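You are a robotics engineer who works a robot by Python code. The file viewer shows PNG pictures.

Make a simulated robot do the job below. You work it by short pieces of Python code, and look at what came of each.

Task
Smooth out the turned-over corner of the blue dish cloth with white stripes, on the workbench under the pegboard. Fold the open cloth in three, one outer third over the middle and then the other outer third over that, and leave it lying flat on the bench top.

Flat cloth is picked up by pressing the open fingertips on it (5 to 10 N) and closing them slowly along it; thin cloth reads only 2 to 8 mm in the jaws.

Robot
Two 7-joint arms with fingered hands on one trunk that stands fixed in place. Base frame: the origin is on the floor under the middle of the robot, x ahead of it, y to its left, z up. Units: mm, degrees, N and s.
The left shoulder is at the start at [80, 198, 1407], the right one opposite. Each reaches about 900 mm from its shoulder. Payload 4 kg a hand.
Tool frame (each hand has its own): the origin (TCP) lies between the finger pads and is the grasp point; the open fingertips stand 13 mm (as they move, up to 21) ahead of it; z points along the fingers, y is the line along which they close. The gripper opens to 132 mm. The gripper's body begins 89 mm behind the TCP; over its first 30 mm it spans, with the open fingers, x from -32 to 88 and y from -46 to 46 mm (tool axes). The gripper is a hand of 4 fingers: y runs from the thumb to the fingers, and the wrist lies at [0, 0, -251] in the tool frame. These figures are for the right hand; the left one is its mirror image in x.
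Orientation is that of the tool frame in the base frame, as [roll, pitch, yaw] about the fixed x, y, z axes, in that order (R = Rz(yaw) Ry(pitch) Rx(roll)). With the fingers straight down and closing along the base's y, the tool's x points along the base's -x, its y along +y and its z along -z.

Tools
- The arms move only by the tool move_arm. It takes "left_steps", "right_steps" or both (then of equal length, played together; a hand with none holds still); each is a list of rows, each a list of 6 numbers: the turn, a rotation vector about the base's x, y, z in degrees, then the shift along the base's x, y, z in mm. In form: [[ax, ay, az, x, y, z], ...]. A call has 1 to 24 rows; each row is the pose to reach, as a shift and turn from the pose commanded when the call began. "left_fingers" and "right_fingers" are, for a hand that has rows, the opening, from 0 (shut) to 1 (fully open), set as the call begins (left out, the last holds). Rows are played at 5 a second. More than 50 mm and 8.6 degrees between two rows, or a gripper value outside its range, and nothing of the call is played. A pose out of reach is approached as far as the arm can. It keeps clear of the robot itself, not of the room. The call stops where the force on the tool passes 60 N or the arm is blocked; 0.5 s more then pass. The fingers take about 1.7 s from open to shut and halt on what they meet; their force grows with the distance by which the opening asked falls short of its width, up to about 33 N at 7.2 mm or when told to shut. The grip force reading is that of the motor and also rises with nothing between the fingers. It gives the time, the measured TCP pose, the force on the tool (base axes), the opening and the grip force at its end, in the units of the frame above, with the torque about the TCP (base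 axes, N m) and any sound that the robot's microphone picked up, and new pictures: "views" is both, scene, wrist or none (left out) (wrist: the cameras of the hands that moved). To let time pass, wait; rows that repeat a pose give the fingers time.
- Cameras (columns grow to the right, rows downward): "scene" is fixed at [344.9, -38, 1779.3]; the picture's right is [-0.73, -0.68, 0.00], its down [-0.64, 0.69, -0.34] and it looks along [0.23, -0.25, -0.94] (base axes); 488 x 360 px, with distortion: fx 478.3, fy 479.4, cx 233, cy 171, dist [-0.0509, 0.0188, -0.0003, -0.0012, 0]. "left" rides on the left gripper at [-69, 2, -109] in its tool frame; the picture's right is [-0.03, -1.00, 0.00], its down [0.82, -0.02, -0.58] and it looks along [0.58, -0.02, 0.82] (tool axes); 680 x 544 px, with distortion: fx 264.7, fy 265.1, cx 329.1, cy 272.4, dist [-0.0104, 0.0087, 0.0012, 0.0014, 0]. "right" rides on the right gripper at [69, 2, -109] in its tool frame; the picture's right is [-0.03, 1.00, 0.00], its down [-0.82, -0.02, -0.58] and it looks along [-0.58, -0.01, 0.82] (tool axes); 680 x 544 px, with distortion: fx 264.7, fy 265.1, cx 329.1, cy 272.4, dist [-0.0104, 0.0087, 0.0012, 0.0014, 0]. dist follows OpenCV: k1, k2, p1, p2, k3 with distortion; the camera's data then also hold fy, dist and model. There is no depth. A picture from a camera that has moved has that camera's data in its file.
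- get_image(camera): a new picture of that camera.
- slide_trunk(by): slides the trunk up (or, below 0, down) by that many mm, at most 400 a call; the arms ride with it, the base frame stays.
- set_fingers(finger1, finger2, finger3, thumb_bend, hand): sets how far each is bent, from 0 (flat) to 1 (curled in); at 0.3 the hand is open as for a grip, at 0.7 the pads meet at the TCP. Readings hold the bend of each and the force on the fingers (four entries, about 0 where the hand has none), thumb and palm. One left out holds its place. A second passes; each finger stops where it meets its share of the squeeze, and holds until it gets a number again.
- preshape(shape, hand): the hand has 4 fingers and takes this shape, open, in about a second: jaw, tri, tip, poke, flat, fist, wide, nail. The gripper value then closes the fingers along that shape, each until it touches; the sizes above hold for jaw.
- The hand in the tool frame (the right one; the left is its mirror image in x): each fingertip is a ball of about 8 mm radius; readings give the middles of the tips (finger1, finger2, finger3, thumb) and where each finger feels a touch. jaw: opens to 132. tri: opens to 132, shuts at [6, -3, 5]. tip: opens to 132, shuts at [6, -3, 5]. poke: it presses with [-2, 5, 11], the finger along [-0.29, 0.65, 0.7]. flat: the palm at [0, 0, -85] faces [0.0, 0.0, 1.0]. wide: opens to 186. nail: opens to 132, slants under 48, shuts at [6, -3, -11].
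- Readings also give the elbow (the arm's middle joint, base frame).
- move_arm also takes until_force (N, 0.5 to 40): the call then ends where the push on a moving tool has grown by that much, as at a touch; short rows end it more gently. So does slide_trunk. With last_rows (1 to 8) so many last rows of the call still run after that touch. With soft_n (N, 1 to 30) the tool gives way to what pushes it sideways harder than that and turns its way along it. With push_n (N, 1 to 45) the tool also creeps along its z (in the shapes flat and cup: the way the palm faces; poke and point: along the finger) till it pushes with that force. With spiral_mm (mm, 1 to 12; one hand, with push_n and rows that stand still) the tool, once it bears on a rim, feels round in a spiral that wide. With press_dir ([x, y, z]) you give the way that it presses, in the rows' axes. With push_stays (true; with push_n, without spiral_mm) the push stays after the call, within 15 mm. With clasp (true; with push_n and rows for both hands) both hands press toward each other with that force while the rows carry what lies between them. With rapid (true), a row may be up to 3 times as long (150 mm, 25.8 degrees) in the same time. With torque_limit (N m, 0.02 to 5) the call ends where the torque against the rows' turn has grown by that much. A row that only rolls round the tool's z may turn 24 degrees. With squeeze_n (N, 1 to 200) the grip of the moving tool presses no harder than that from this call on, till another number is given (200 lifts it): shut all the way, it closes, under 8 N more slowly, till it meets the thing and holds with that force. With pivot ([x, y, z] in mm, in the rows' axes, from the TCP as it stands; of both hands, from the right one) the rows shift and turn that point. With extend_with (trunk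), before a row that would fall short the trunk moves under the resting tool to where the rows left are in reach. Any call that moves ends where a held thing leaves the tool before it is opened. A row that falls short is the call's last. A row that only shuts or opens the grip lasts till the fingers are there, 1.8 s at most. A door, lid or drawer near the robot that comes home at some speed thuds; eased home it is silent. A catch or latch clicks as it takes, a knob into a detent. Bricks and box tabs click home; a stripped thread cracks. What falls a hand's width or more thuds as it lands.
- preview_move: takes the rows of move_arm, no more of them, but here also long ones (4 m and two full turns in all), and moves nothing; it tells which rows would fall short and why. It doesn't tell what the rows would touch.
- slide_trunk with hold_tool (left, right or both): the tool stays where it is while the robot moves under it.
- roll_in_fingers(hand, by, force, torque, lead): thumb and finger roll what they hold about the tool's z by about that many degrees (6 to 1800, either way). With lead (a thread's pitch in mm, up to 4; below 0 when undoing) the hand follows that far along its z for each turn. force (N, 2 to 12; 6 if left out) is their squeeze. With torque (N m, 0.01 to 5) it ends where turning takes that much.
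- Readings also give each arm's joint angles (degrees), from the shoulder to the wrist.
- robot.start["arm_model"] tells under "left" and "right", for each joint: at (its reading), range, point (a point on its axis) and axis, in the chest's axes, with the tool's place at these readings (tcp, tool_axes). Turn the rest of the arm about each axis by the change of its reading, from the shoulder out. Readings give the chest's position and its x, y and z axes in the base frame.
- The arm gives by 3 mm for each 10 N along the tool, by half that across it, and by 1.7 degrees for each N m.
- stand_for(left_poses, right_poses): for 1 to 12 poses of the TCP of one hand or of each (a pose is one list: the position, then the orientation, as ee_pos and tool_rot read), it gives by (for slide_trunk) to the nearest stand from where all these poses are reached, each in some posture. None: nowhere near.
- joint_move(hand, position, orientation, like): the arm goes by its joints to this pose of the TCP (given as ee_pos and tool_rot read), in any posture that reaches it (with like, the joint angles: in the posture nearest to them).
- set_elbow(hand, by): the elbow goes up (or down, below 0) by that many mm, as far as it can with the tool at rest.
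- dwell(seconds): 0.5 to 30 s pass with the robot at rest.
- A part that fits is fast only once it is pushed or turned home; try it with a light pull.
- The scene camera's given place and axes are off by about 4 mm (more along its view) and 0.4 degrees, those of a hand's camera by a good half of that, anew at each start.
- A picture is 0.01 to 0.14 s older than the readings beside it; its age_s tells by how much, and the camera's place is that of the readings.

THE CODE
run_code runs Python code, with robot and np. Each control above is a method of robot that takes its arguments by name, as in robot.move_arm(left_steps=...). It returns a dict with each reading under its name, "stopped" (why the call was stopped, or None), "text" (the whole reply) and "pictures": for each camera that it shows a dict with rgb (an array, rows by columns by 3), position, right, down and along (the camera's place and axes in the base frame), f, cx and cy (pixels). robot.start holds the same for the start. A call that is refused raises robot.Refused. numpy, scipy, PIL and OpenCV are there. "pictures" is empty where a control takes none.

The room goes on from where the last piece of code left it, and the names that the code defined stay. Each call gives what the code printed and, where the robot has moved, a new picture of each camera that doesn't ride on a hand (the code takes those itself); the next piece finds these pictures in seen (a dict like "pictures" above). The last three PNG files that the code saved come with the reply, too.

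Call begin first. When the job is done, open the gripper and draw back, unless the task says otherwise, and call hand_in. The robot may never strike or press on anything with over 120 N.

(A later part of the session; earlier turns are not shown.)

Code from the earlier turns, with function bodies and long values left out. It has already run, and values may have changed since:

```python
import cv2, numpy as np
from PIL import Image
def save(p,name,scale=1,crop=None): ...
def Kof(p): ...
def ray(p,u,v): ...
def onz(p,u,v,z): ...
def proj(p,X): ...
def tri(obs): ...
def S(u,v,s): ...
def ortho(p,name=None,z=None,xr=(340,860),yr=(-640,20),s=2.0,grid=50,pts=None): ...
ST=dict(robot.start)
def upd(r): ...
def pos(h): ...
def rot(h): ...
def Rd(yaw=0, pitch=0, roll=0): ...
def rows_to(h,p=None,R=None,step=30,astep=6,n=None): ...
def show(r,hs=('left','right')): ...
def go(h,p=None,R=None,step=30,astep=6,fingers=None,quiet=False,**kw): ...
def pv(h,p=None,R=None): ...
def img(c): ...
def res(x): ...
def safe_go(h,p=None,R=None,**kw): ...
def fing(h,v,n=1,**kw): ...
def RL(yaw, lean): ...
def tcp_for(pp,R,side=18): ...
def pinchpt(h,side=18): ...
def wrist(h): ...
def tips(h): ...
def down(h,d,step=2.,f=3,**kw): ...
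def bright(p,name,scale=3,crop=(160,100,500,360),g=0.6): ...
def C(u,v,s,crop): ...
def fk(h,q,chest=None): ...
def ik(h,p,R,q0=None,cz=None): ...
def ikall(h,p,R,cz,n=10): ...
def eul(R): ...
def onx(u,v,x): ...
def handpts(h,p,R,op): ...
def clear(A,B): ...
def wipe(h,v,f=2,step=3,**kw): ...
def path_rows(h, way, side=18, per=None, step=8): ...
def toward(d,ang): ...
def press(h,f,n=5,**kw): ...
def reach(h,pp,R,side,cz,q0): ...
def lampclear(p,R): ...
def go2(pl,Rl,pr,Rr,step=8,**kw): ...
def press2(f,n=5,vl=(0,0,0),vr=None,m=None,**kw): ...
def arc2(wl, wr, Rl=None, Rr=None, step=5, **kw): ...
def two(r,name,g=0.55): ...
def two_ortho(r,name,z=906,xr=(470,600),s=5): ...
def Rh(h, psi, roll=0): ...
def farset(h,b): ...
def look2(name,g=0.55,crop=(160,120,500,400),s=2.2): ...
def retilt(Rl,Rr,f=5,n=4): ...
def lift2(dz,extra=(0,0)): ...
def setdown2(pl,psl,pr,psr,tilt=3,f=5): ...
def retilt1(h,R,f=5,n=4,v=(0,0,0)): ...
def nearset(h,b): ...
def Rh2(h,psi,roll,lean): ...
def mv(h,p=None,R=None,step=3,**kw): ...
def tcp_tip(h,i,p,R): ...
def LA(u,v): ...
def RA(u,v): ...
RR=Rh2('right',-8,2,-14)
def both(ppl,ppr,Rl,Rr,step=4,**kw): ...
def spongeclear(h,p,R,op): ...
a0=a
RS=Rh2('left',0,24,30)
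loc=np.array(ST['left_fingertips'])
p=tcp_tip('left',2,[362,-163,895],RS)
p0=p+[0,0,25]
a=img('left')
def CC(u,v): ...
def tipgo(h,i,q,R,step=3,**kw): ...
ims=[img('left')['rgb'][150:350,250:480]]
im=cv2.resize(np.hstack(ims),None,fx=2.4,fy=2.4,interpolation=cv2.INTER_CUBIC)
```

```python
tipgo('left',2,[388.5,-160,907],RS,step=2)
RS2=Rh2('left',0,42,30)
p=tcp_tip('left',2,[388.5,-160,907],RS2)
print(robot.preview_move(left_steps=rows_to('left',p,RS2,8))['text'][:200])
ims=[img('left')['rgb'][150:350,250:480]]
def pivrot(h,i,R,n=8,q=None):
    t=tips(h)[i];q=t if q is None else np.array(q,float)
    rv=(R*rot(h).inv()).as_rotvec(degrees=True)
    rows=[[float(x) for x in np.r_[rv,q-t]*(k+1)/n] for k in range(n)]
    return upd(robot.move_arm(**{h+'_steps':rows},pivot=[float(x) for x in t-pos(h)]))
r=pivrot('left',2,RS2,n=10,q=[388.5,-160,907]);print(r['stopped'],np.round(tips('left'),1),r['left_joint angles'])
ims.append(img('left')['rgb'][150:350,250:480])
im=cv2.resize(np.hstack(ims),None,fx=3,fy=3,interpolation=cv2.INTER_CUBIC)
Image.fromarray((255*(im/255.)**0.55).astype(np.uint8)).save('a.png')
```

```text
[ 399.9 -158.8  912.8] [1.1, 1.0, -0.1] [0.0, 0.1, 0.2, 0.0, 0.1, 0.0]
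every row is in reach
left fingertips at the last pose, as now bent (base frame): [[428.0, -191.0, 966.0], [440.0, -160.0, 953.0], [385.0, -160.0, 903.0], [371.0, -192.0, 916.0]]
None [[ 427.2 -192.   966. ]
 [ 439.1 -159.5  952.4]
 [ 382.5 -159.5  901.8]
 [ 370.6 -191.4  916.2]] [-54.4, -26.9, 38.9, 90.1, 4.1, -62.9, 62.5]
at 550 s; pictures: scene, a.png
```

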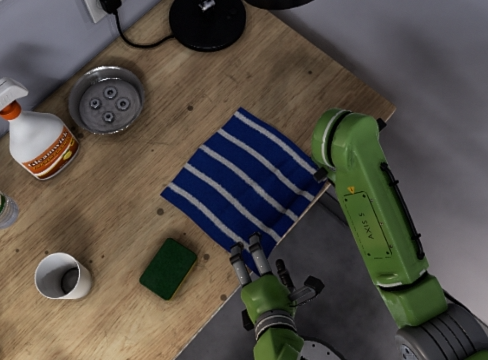

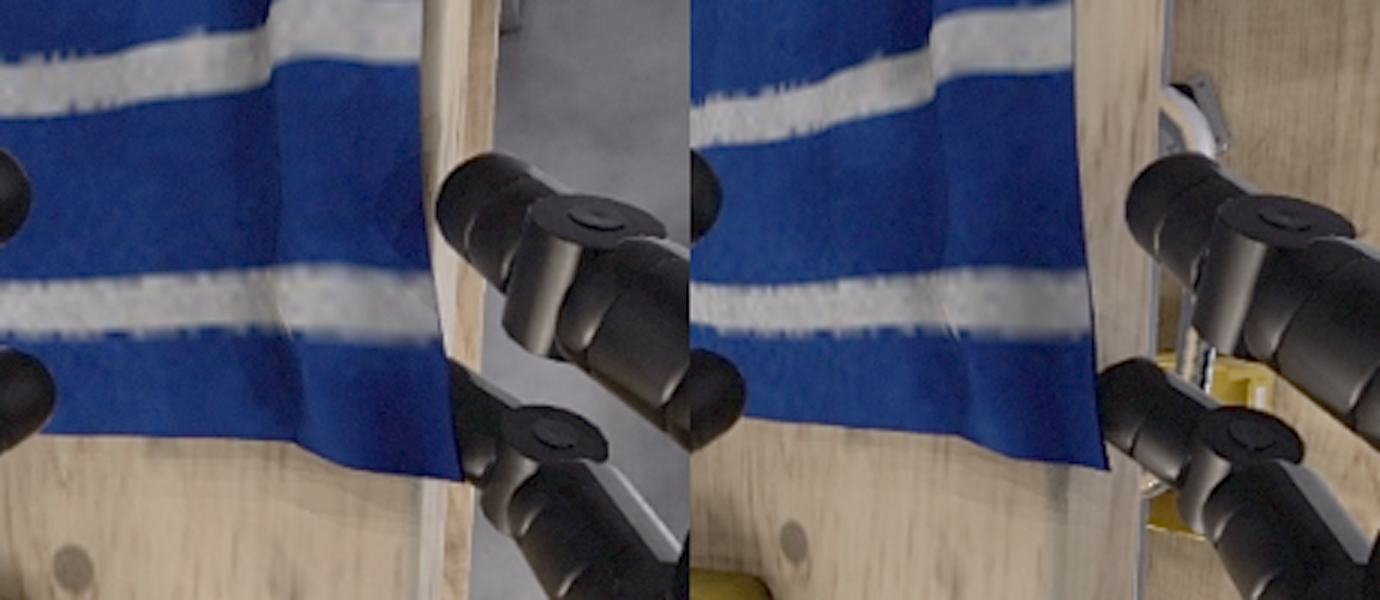

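```python
def tipn(h,loc,q,R,step=2,**kw):
    r=mv(h,np.array(q,float)-R.apply(loc),R,step=step,**kw)
    print(np.round(pos(h)+rot(h).apply(loc),1),r[h+'_ft_force'],r[h+'_finger forces']);return r
print(ST['left_fingertips'])
LN=np.array([18,-37.3,5])
tipn('left',LN,[380,-159,884],RS2,step=3)
ims=[img('left')['rgb'][150:350,250:480]]
tipn('left',LN,[390.3,-159,884],RS2,step=2)
ims.append(img('left')['rgb'][150:350,250:480])
tipn('left',LN,[390.5,-159,902],RS2,step=2)
ims.append(img('left')['rgb'][150:350,250:480])
im=cv2.resize(np.hstack(ims),None,fx=2.4,fy=2.4,interpolation=cv2.INTER_CUBIC)
Image.fromarray((255*(im/255.)**0.55).astype(np.uint8)).save('a.png')
```

```text
[[-18.6, 38.1, 5.8], [18.5, 37.8, 5.2], [18.3, -38.1, 5.0], [-18.7, -37.3, 4.8]]
[ 380.6 -158.7  884.2] [0.1, 0.2, 0.4] [0.0, 0.0, 0.1, 0.0, 0.1, 0.0]
[ 388.9 -159.6  883.9] [-1.1, -0.3, -0.4] [0.1, 0.1, 0.0, 0.0, 0.0, 0.1]
[ 391.8 -159.5  900.7] [0.7, 0.1, -0.3] [0.0, 0.0, 0.4, 0.0, 0.0, 0.0]
at 559 s; pictures: scene, a.png
```

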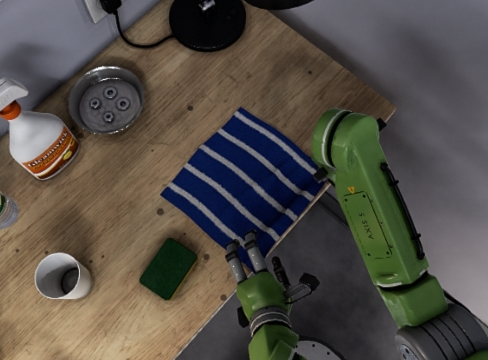

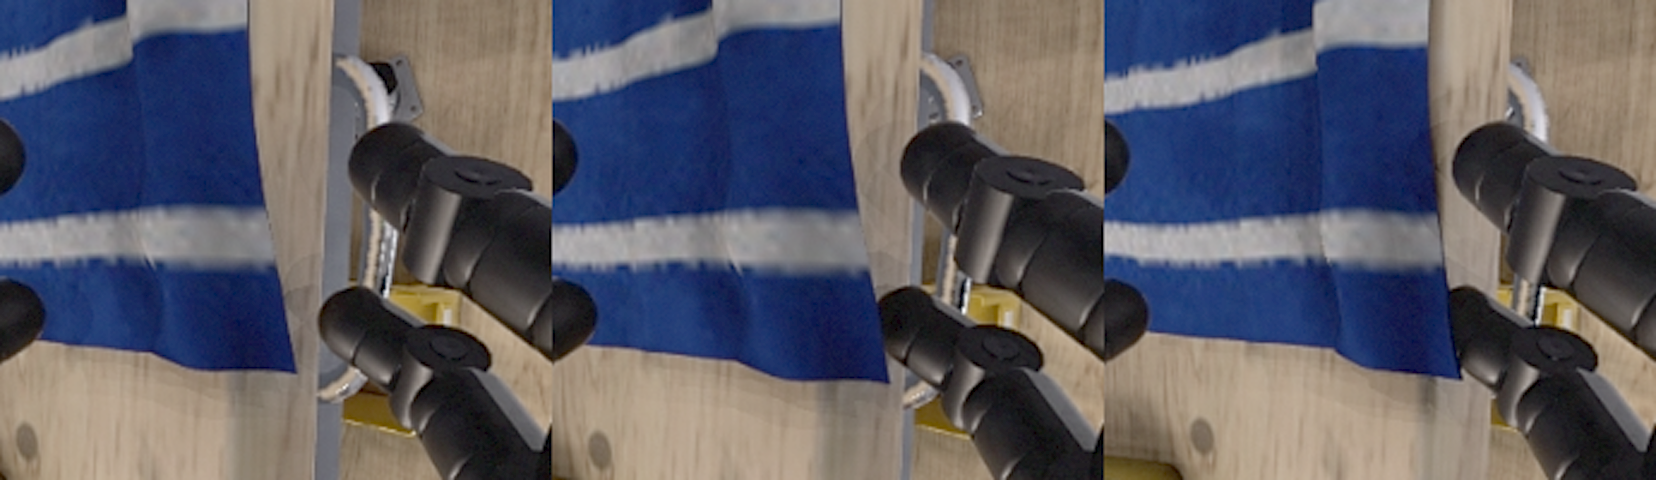

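```python
LF=np.array([18.5,37.6,5])
tipn('left',LN,[378,-159,886],RS2,step=3)
tipn('left',LF,[428,-162,920],RS2,step=3)
r=down('left',14,step=1.2,f=1.5);print(r['stopped'],np.round(tips('left'),1),r['left_ft_force'],r['left_finger forces'])
r=wipe('left',[-9,0,0],f=2.5,step=1.5);print(r['stopped'],np.round(tips('left'),1),r['left_ft_force'],r['left_finger forces'])
ims=[img('left')['rgb'][150:350,200:480]]
r=mv('left',pos('left')+[0,0,10],RS2,step=3)
ims.append(img('left')['rgb'][150:350,200:480])
a0=img('left')
tipn('left',LN,[372,-159,876],RS2,step=3)
a=img('left')
ims.append(a['rgb'][150:350,200:480])
im=cv2.resize(np.hstack(ims),None,fx=2,fy=2,interpolation=cv2.INTER_CUBIC)
Image.fromarray((255*(im/255.)**0.55).astype(np.uint8)).save('a.png')
bright(a,'b.png',scale=3,crop=(160,100,500,400),g=0.55)
```

```text
[ 377.1 -157.7  886.7] [0.2, -0.4, 0.2] [0.0, 0.0, 0.0, 0.0, 0.0, 0.0]
[ 428.3 -163.8  921.2] [-0.2, -0.3, 0.7] [0.0, 0.0, 0.0, 0.0, 0.1, 0.0]
None [[ 417.7 -194.5  921. ]
 [ 429.7 -162.1  907.5]
 [ 373.5 -162.   856.6]
 [ 361.4 -193.9  870.9]] [-0.1, -0.4, 0.5] [0.1, 0.0, 0.0, 0.0, 0.0, 0.0]
None [[ 408.6 -194.6  921.2]
 [ 421.2 -161.6  908.2]
 [ 364.4 -162.1  856.6]
 [ 352.4 -194.   870.9]] [0.4, -0.6, 3.4] [0.0, 0.1, 0.0, 0.0, 0.1, 0.0]
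[ 373.3 -161.2  876.3] [-0.5, 1.1, -0.2] [0.0, 0.1, 0.0, 0.0, 0.1, 0.0]
at 573 s; pictures: scene, a.png, b.png
```

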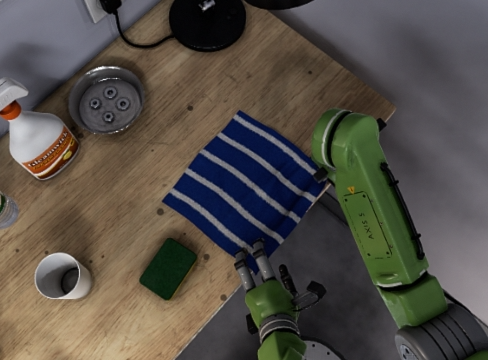

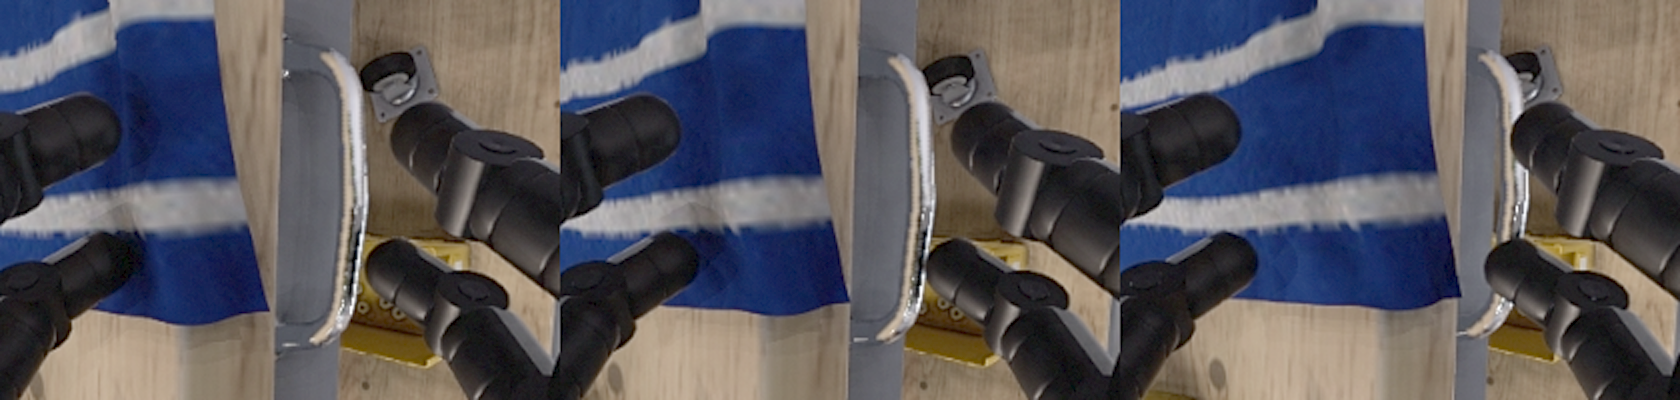

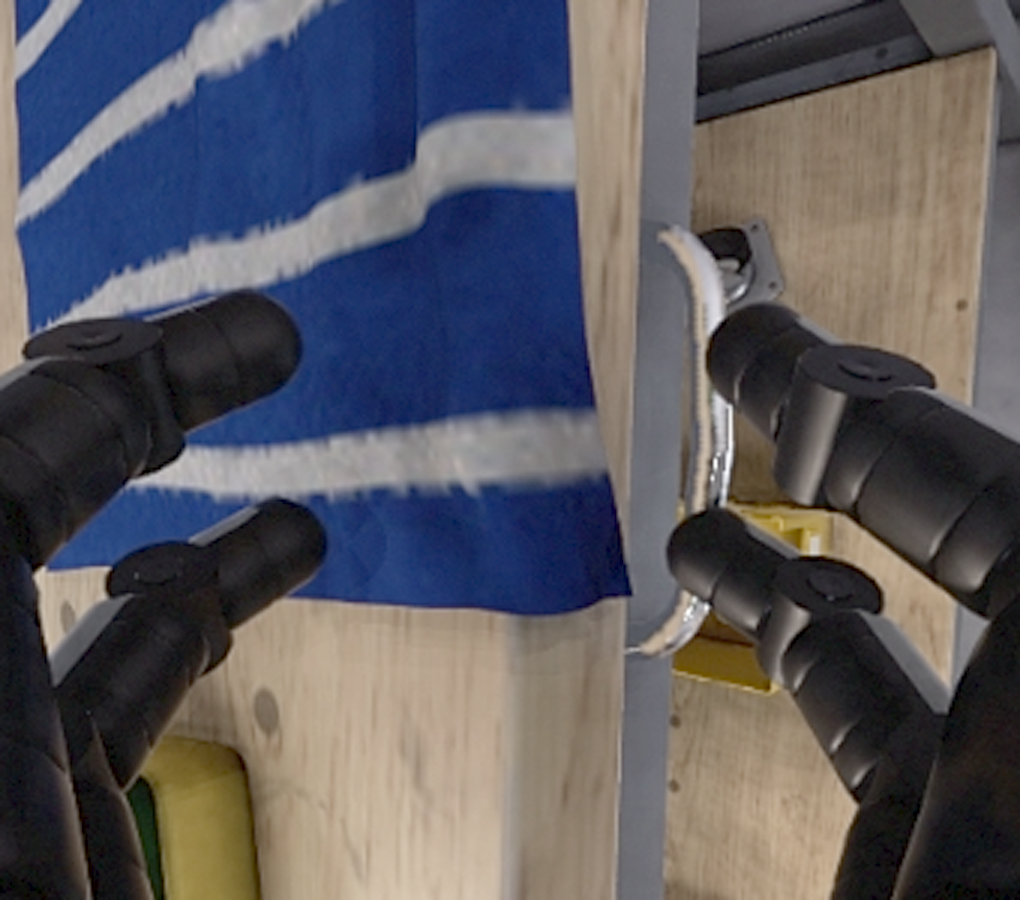

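```python
tipn('left',LN,[390.3,-159.5,874.5],RS2,step=2,until_force=2)
ims=[img('left')['rgb'][150:350,250:480]]
tipn('left',LN,[390.3,-159.5,892],RS2,step=2)
ims.append(img('left')['rgb'][150:350,250:480])
tipn('left',LN,[387,-159.5,904],RS2,step=2)
ims.append(img('left')['rgb'][150:350,250:480])
im=cv2.resize(np.hstack(ims),None,fx=2.4,fy=2.4,interpolation=cv2.INTER_CUBIC)
Image.fromarray((255*(im/255.)**0.55).astype(np.uint8)).save('a.png')
```

```text
[ 391.2 -159.7  874.2] [0.0, 0.0, -0.1] [0.0, 0.0, 0.1, 0.1, 0.0, 0.0]
[ 388.8 -158.6  893.5] [-0.8, 0.2, -0.1] [0.1, 0.0, 0.1, 0.0, 0.0, 0.0]
[ 389.5 -158.9  902.3] [0.5, 0.5, -0.1] [0.1, 0.0, 0.0, 0.0, 0.0, 0.0]
at 583 s; pictures: scene, a.png
```

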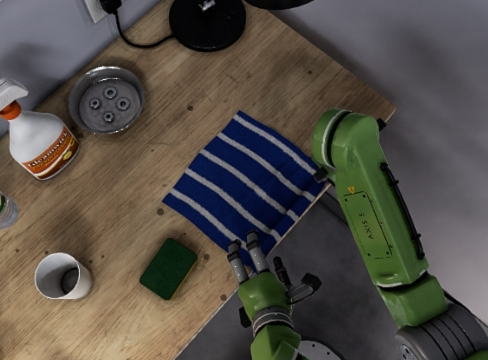

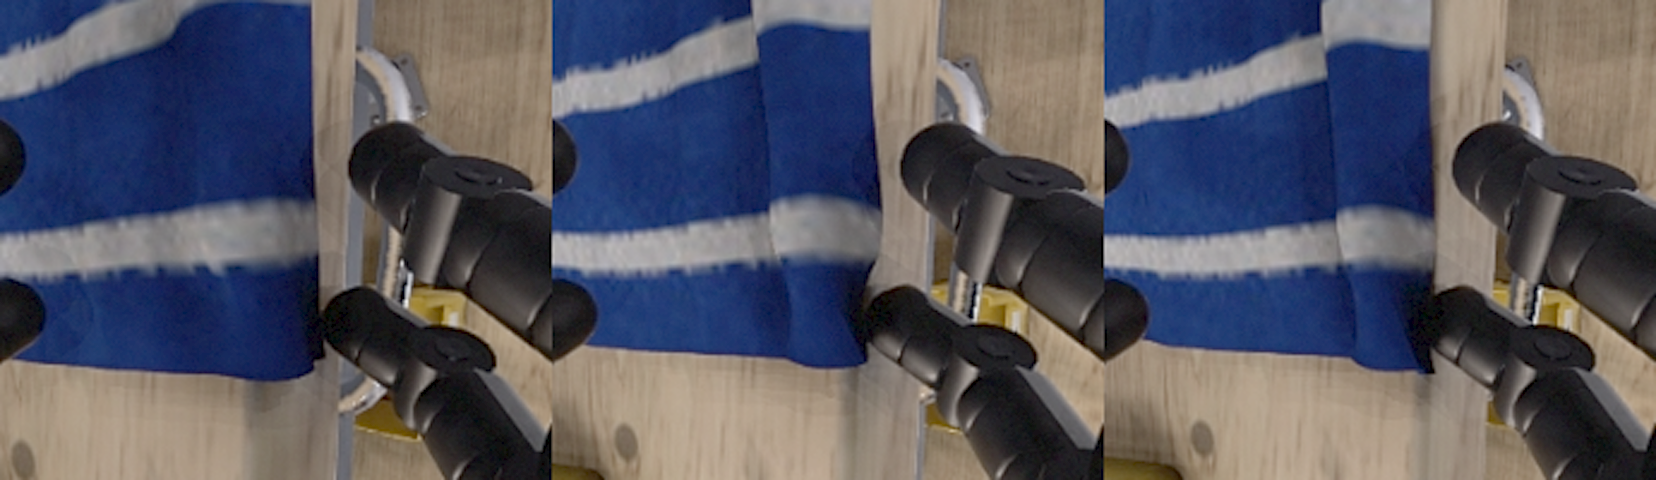

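```python
tipn('left',LN,[372,-159.5,898],RS2,step=2)
a=img('left')
r=mv('left',[405,-172,945],Rh2('left',0,10,30),step=8)
a0=img('left')
bright(a,'a.png',scale=3,crop=(160,100,500,400),g=0.55)
bright(a0,'b.png',scale=3,crop=(160,100,500,400),g=0.55)
```

```text
[ 370.5 -160.4  899.4] [0.0, 0.2, 0.2] [0.0, 0.0, 0.1, 0.0, 0.0, 0.1]
at 590 s; pictures: scene, a.png, b.png
```

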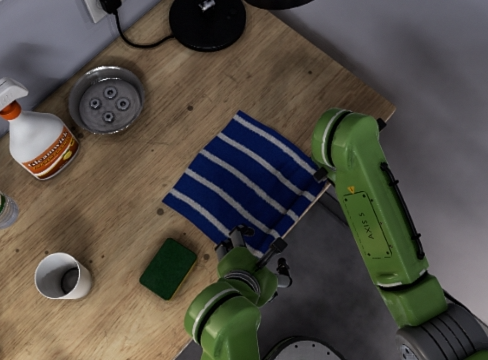

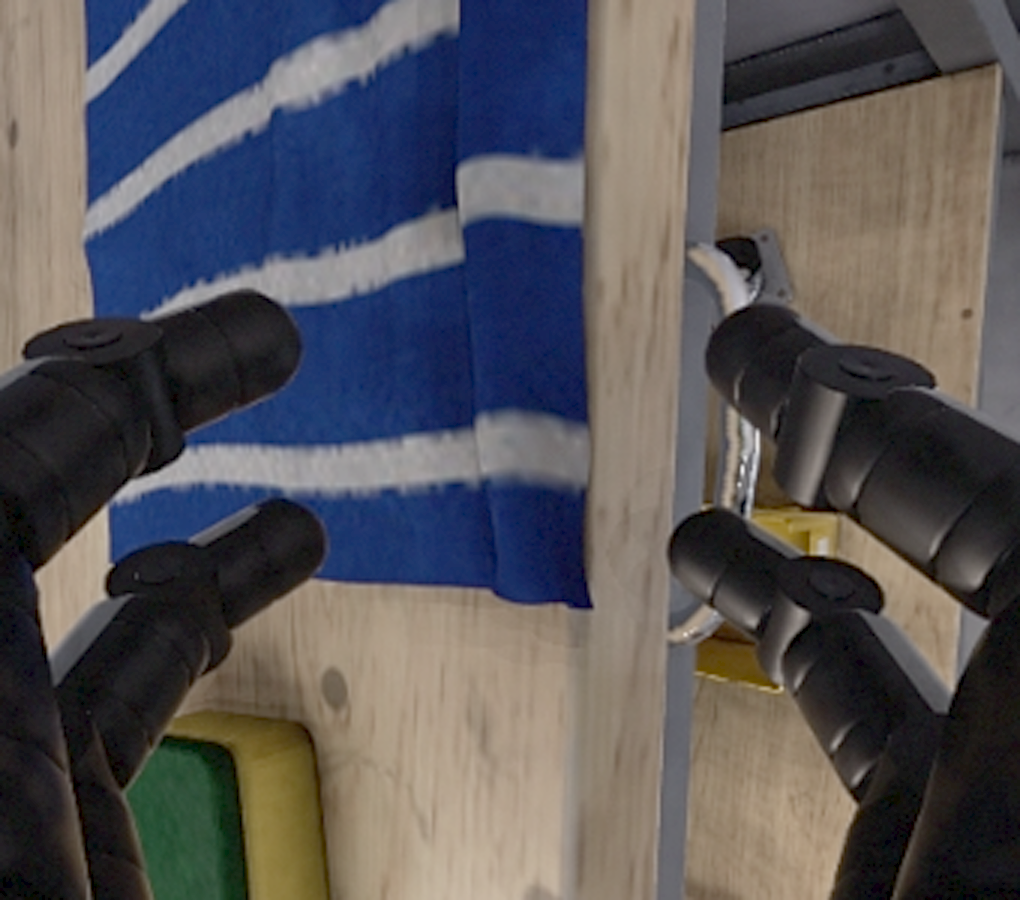

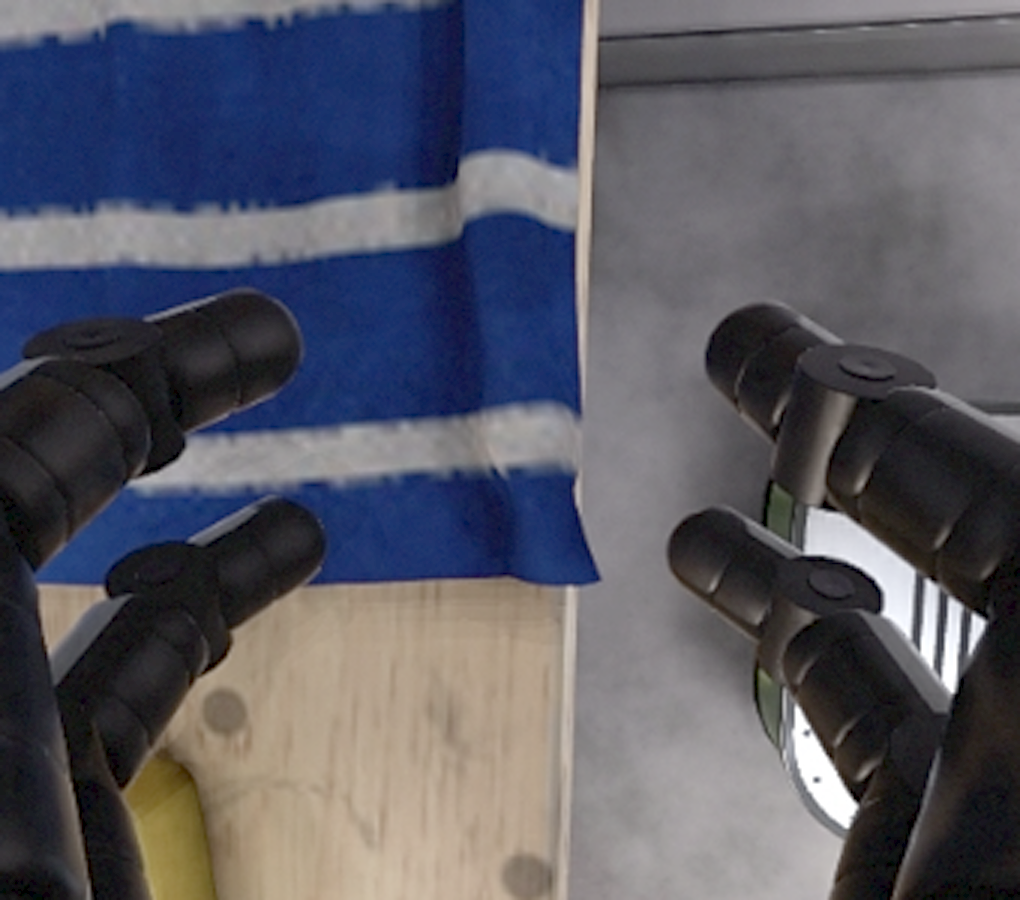

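```python
R1=Rh2('left',0,3,0)
tipn('left',LN,[416,-162,926],R1,step=5)
r=down('left',19,step=1.2,f=1.5);print(r['stopped'],np.round(tips('left'),1),r['left_ft_force'])
r=press('left',5,n=5);print(np.round(tips('left'),1),r['left_ft_force'],r['left_finger forces'])
a1=img('left')
r=mv('left',pos('left')+[0,0,14],R1,step=3)
r=mv('left',[425,-172,945],Rh2('left',0,0,30),step=8)
a0=img('left')
tipn('left',LN,[364,-160,900],RS2,step=6)
a=img('left')
bright(a1,'c.png',scale=3,crop=(160,100,500,400),g=0.55)
bright(a,'a.png',scale=3,crop=(160,100,500,400),g=0.55)
bright(a0,'b.png',scale=3,crop=(160,100,500,400),g=0.55)
```

```text
[ 415.7 -161.4  924.3] [0.2, -0.3, -0.5] [0.0, 0.0, 0.1, 0.0, 0.0, 0.1]
stopped in row 14 (left hand): the force on the tool changed by as much as was asked; the commanded pose now lies on the row's line, as far along as the tool got [[ 492.3 -198.4  913.4]
 [ 491.8 -161.7  913.9]
 [ 416.3 -162.1  910.2]
 [ 416.9 -198.7  910.6]] [0.0, 0.9, 0.6]
[[ 491.7 -199.5  913. ]
 [ 491.3 -162.8  913.5]
 [ 417.  -163.3  909.5]
 [ 416.4 -199.6  910.3]] [0.0, 0.4, 6.0] [0.0, 0.0, 0.1, 0.0, 0.0, 0.0]
[ 363.6 -160.6  898.1] [-1.2, 0.0, 0.8] [0.1, 0.0, 0.1, 0.1, 0.1, 0.1]
at 606 s; pictures: scene, c.png, a.png, b.png
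```

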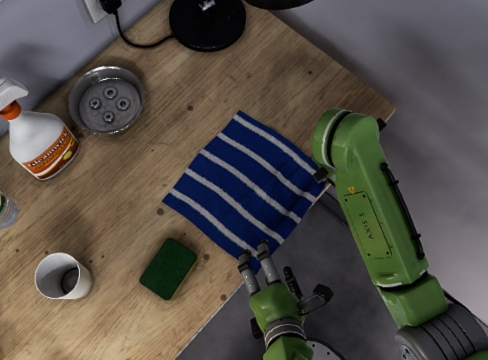

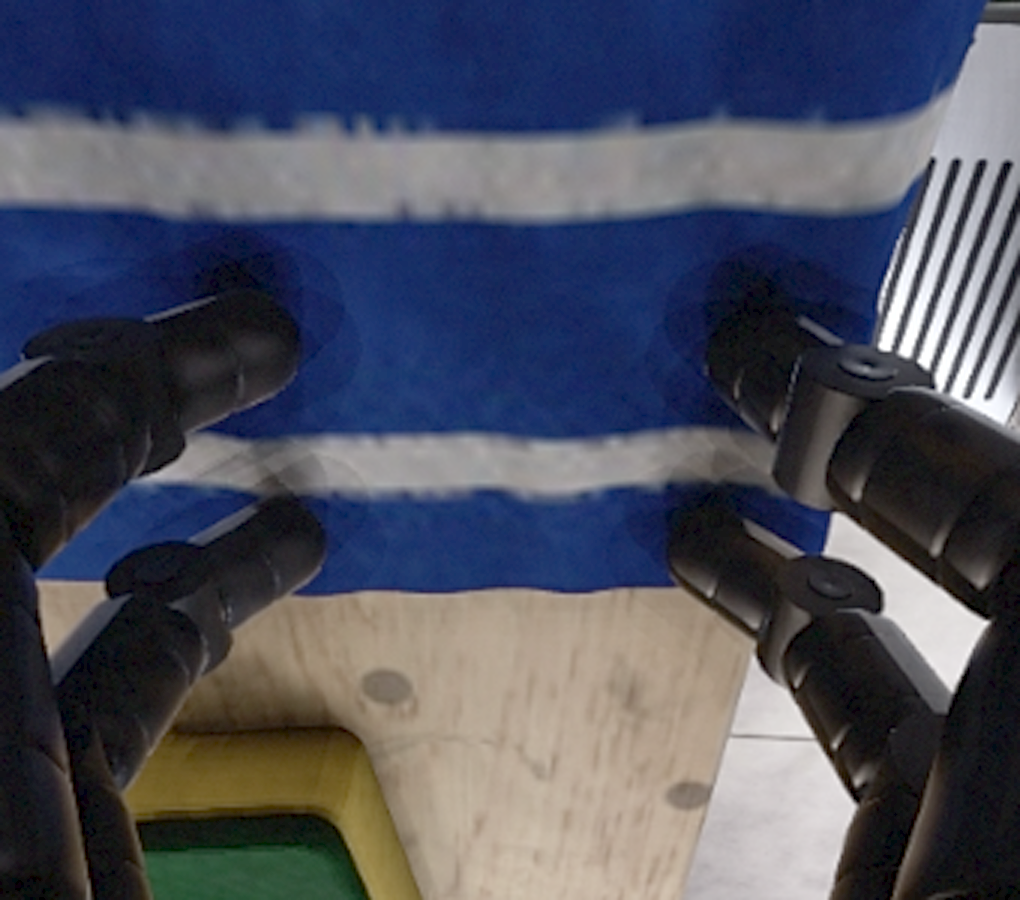

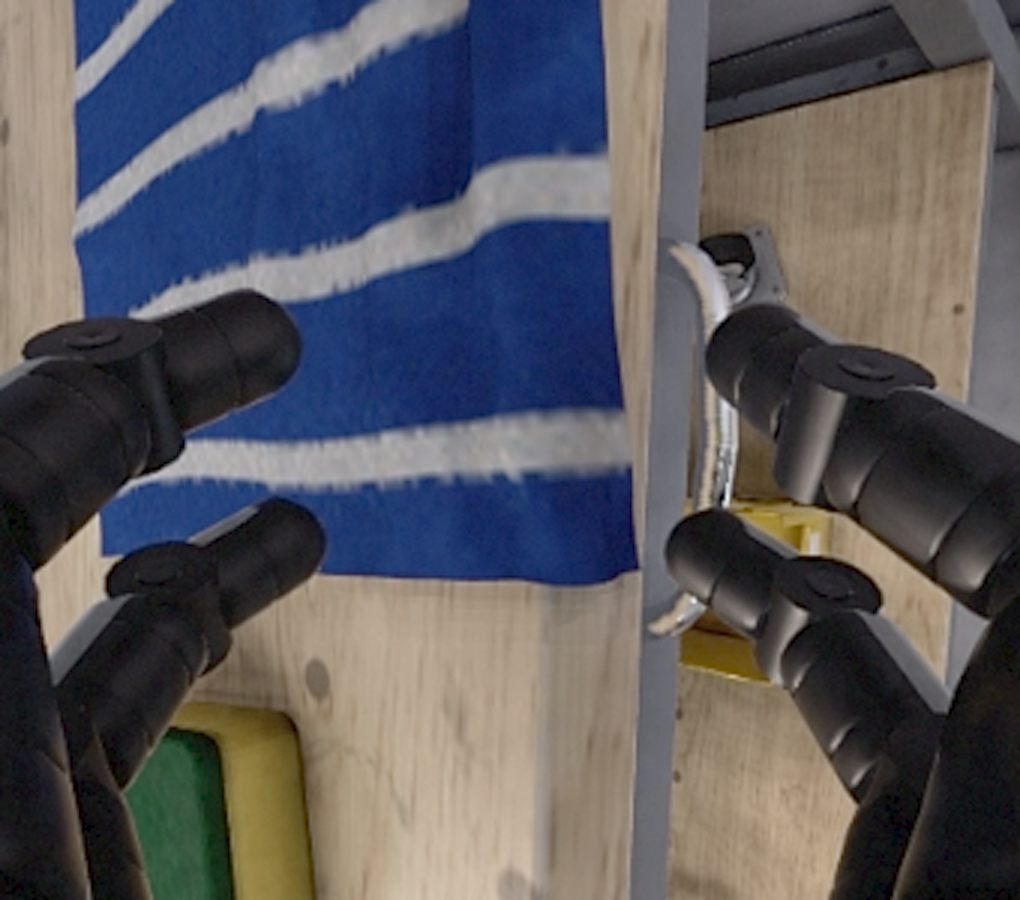

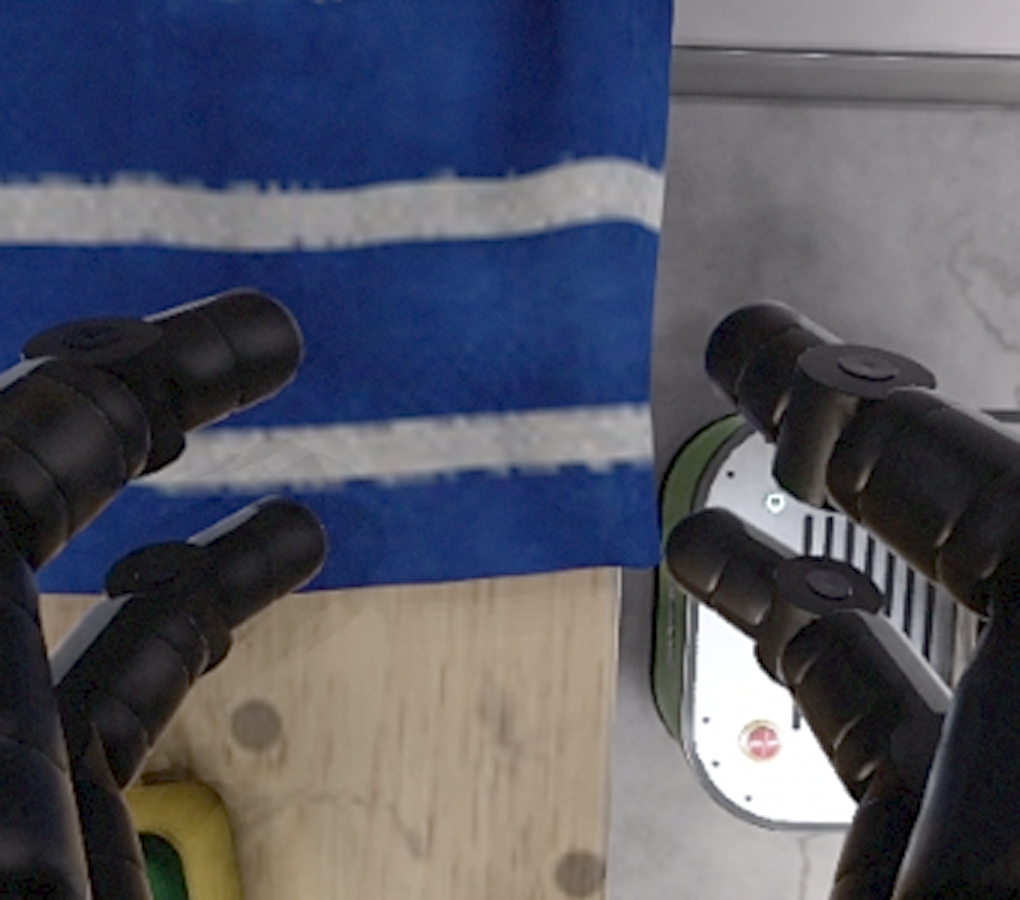

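```python
for p1,p2 in [((638,570),(661,567)),((632,466),(654,463)),((625,411),(650,403)),((610,218),(660,232))]:
    X,e=tri([(a,*CC(*p1)),(a0,*CC(*p2))]);print(np.round(X,1),np.round(e,1))
tipn('left',LN,[366,-160,925],RS2,step=8)
tipn('left',LN,[414,-162,926],R1,step=6)
r=down('left',19,step=1.2,f=1.5)
r=press('left',4,n=3)
r=wipe('left',[10,0,0],f=4,step=1.5);print(np.round(tips('left'),1),r['left_ft_force'],r['left_finger forces'])
r=mv('left',pos('left')+[0,0,14],R1,step=3)
r=mv('left',[425,-172,945],Rh2('left',0,0,30),step=8)
a0=img('left')
tipn('left',LN,[364,-160,900],RS2,step=6)
a=img('left')
bright(a,'a.png',scale=3,crop=(160,100,500,400),g=0.55)
bright(a0,'b.png',scale=3,crop=(160,100,500,400),g=0.55)
```

```text
[ 387.5 -150.1  888.3] [1.9 1.9]
[ 390.  -173.3  888.1] [0.5 0.5]
[ 391.7 -185.9  889. ] [0.7 0.7]
[ 392.3 -223.3  896.2] [0.2 0.2]
[ 366.4 -160.3  925.9] [-0.3, 0.1, 0.0] [0.0, 0.0, 0.1, 0.0, 0.0, 0.1]
[ 413.5 -162.   926.3] [0.3, -0.2, 0.2] [0.0, 0.0, 0.0, 0.0, 0.0, 0.0]
[[ 499.2 -198.6  913.1]
 [ 498.9 -161.9  913.7]
 [ 424.6 -162.   909.4]
 [ 423.8 -198.3  910.2]] [-1.2, -0.2, 3.7] [0.0, 0.1, 0.0, 0.0, 0.1, 0.0]
[ 362.6 -158.6  900.7] [0.1, 0.1, -0.5] [0.1, 0.1, 0.0, 0.0, 0.1, 0.0]
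at 625 s; pictures: scene, a.png, b.png
```

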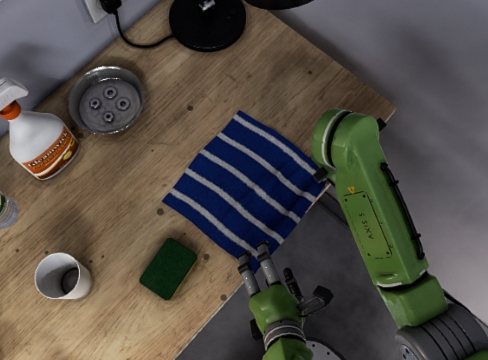

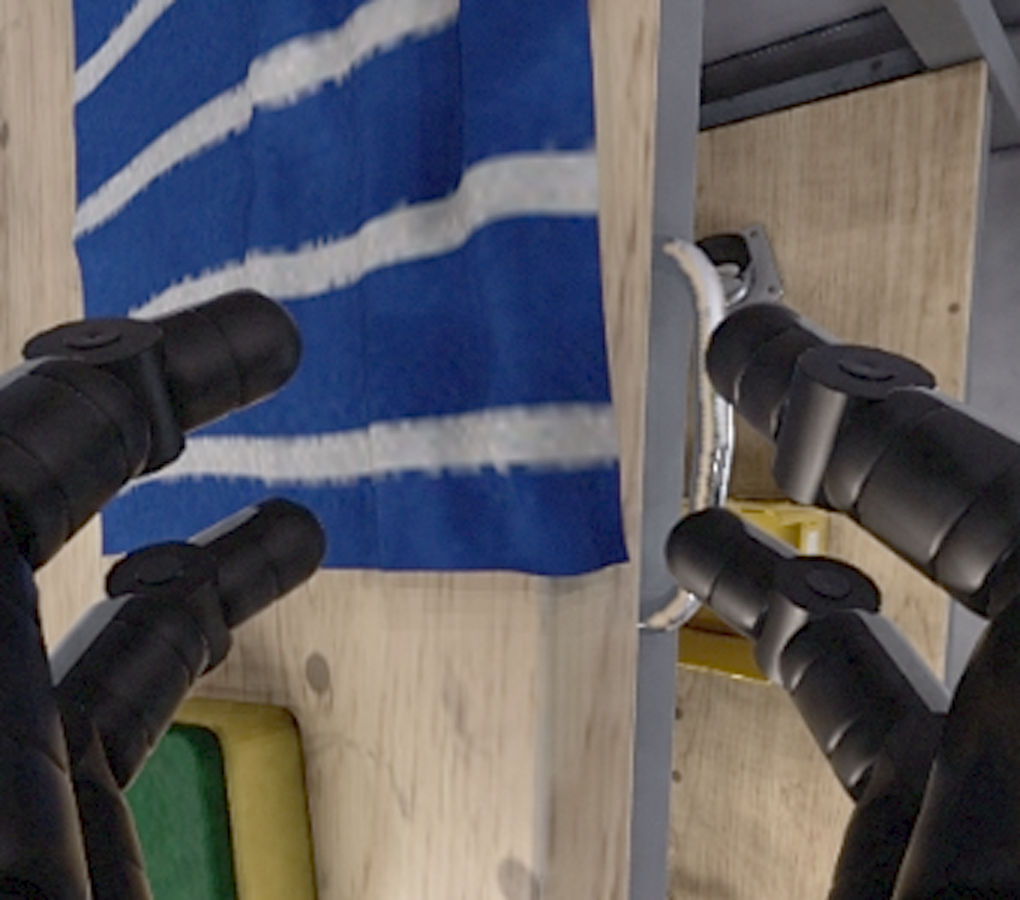

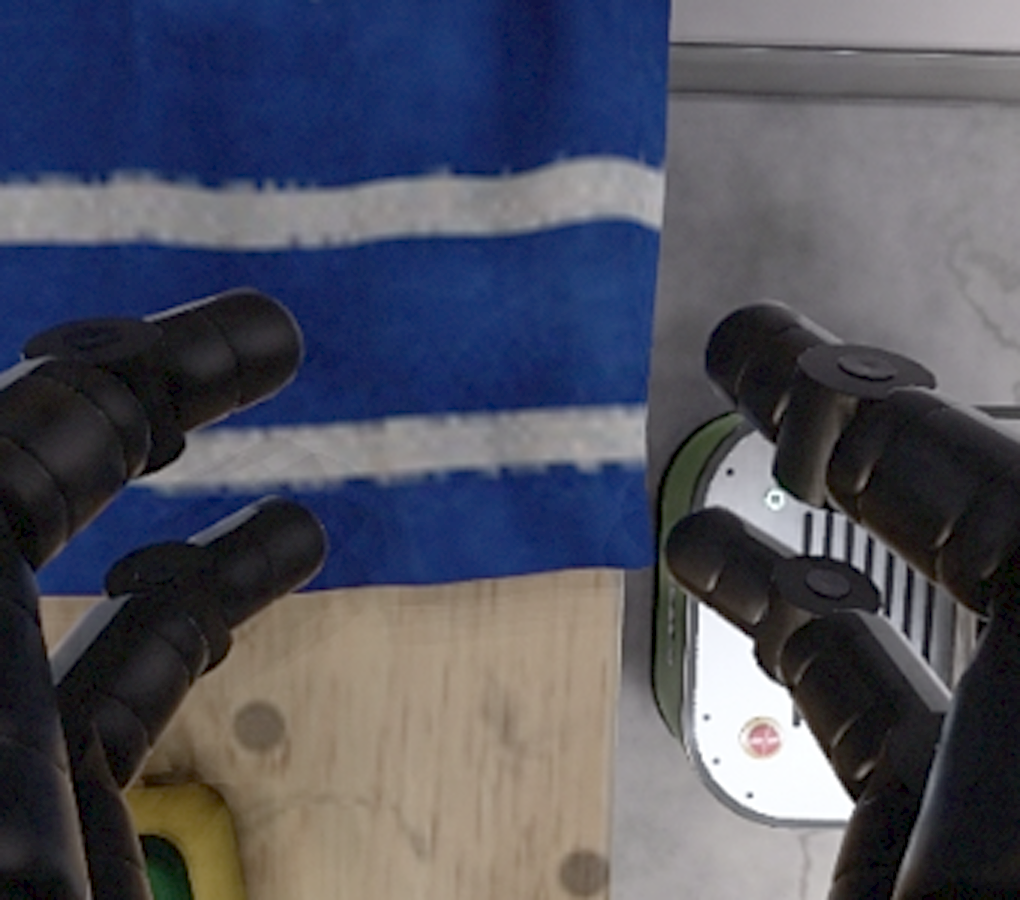

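```python
tipn('left',LN,[358,-200,925],RS2,step=8)
r=mv('right',tcp_for([400,-370,975],RR,-18),RR,step=5)
print(pinchpt('right',-18),r['right_ft_force'],r['right_gripper_width'])
a=img('left');b=img('right');c=img('scene')
bright(a,'a.png',scale=1.8,crop=(60,0,620,480),g=0.55)
bright(b,'b.png',scale=1.8,crop=(60,100,620,480),g=0.55)
bright(c,'c.png',scale=5,crop=(140,90,340,290),g=0.55)
```

```text
[ 360.  -199.6  923.2] [-0.3, -0.1, -0.8] [0.0, 0.0, 0.0, 0.1, 0.0, 0.0]
[ 399.38407358 -370.54911935  974.29718553] [-0.1, 0.1, -0.2] 0.2
at 633 s; pictures: scene, a.png, b.png, c.png
```

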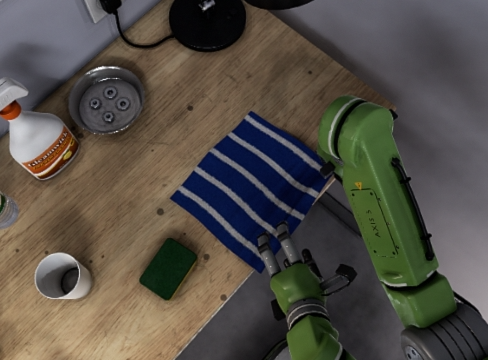

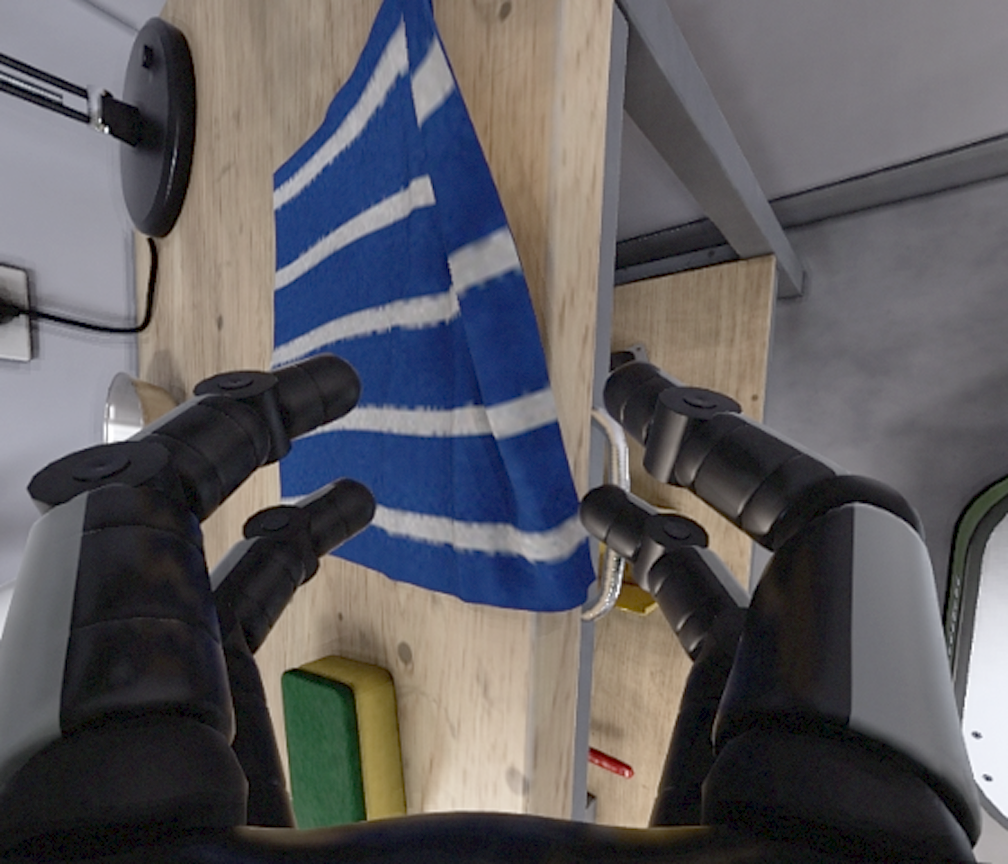

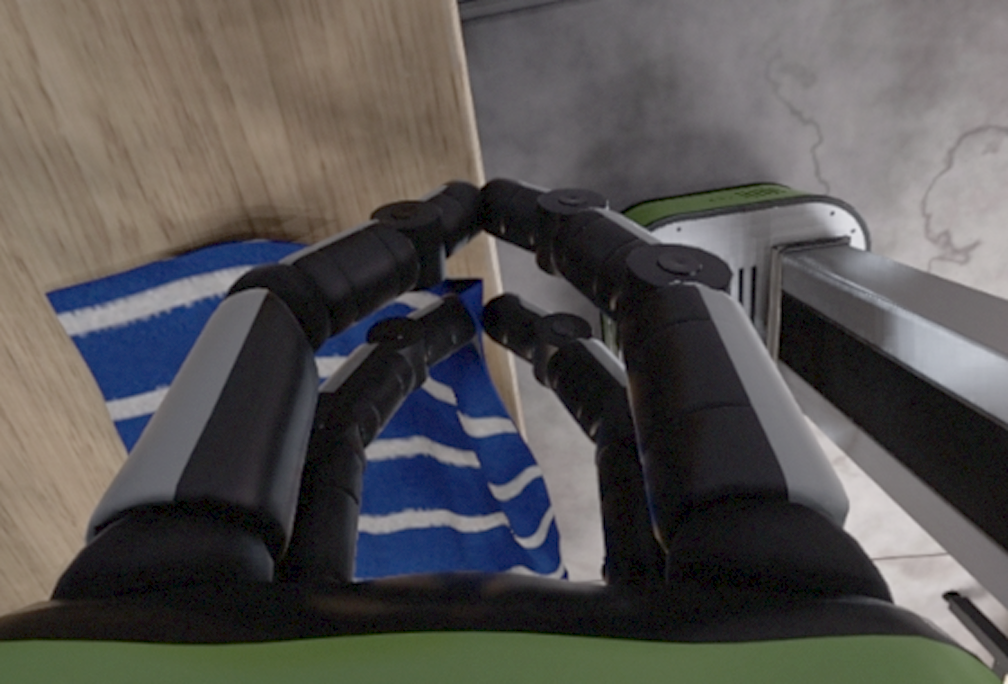

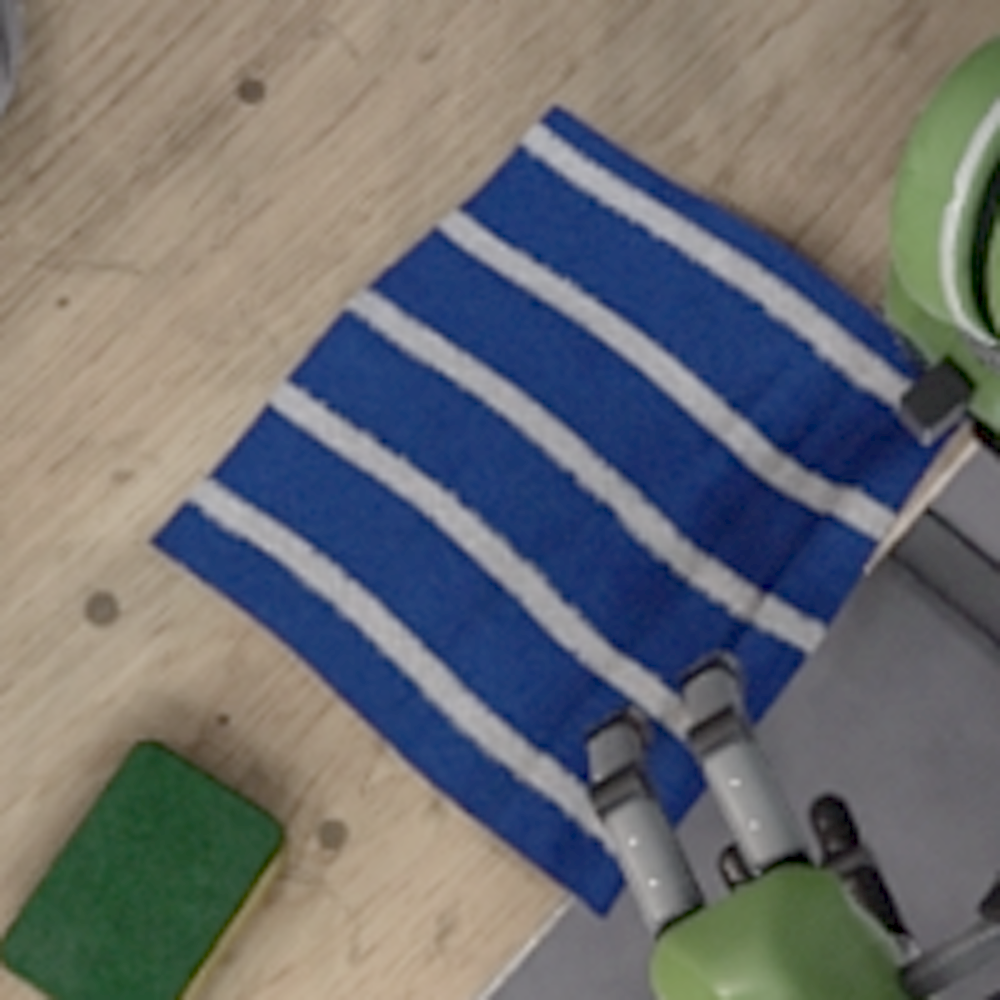

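```python
LAa=lambda u,v:(60+u/1.8,v/1.8); RBb=lambda u,v:(60+u/1.8,100+v/1.8)
for p1,p2 in [((440,38),(510,418)),((457,87),(516,433)),((510,227),(535,463)),((520,264),(540,476)),((550,388),(550,505)),((556,420),(552,516))]:
    X,e=tri([(a,*LAa(*p1)),(b,*RBb(*p2))]);print(np.round(X,1),np.round(e,1))
for p1,p2 in [((440,38),(897,513)),((457,87),(883,540)),((510,227),(825,632)),((520,264),(811,652))]:
    X,e=tri([(a,*LAa(*p1)),(c,140+p2[0]/5,90+p2[1]/5)]);print('s',np.round(X,1),np.round(e,1))
```

```text
[ 397.3 -329.4  960.1] [0.7 0.7]
[ 396.2 -319.3  954.8] [1.1 1.1]
[ 392.  -287.7  934.2] [1. 1.]
[ 390.7 -277.3  930.3] [1.2 1.2]
[ 389.4 -240.7  910.8] [0.2 0.2]
[ 389.1 -229.5  906.9] [0.5 0.5]
s [ 404.2 -334.1  953.8] [2.5 2.5]
s [ 402.4 -324.2  948. ] [1.8 1.8]
s [ 397.3 -290.3  926.4] [1.9 1.9]
s [ 397.1 -281.5  920.4] [0.7 0.7]
at 633 s; pictures: none, as the robot has not moved
```

```python
print(onz(a,*LAa(530,611),902),onz(a,*LAa(450,600),902))
RS3=Rh2('left',0,36,30)
q=np.array([403,-272,912.5])
p=q-RS3.apply(LN)
print(clear(handpts('left',p,RS3,0.45),handpts('right',pos('right'),rot('right'),0)))
print(robot.preview_move(left_steps=rows_to('left',p,RS3,8))['text'][:300])
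tipn('left',LN,[366,-272,914],RS3,step=8)
tipn('left',LN,q,RS3,step=3,until_force=2)
ims=[img('left')['rgb'][100:400,200:500]]
tipn('left',LN,[403,-240,912],RS3,step=3)
ims.append(img('left')['rgb'][100:400,200:500])
tipn('left',LN,[403,-210,912],RS3,step=3)
ims.append(img('left')['rgb'][100:400,200:500])
im=cv2.resize(np.hstack(ims),None,fx=1.9,fy=1.9,interpolation=cv2.INTER_CUBIC)
Image.fromarray((255*(im/255.)**0.55).astype(np.uint8)).save('a.png')
```

```text
[ 400.30132689 -154.28908388  902.        ] [ 445.64066878 -147.94089011  902.        ]
19.359413587396816
every row is in reach
left fingertips at the last pose, as now bent (base frame): [[451.0, -304.0, 973.0], [462.0, -273.0, 958.0], [402.0, -272.0, 914.0], [390.0, -304.0, 928.0]]
[ 364.8 -272.7  915.7] [0.5, 0.3, 0.4] [0.0, 0.1, 0.1, 0.1, 0.0, 0.0]
[ 402.7 -272.3  911.6] [0.4, 0.1, -0.3] [0.0, 0.1, 0.0, 0.0, 0.0, 0.0]
[ 402.7 -239.8  912.4] [0.6, 0.4, 0.2] [0.0, 0.0, 0.1, 0.0, 0.0, 0.0]
[ 402.7 -209.9  911.9] [-0.3, -0.3, 0.4] [0.1, 0.0, 0.1, 0.0, 0.0, 0.1]
at 647 s; pictures: scene, a.png
```

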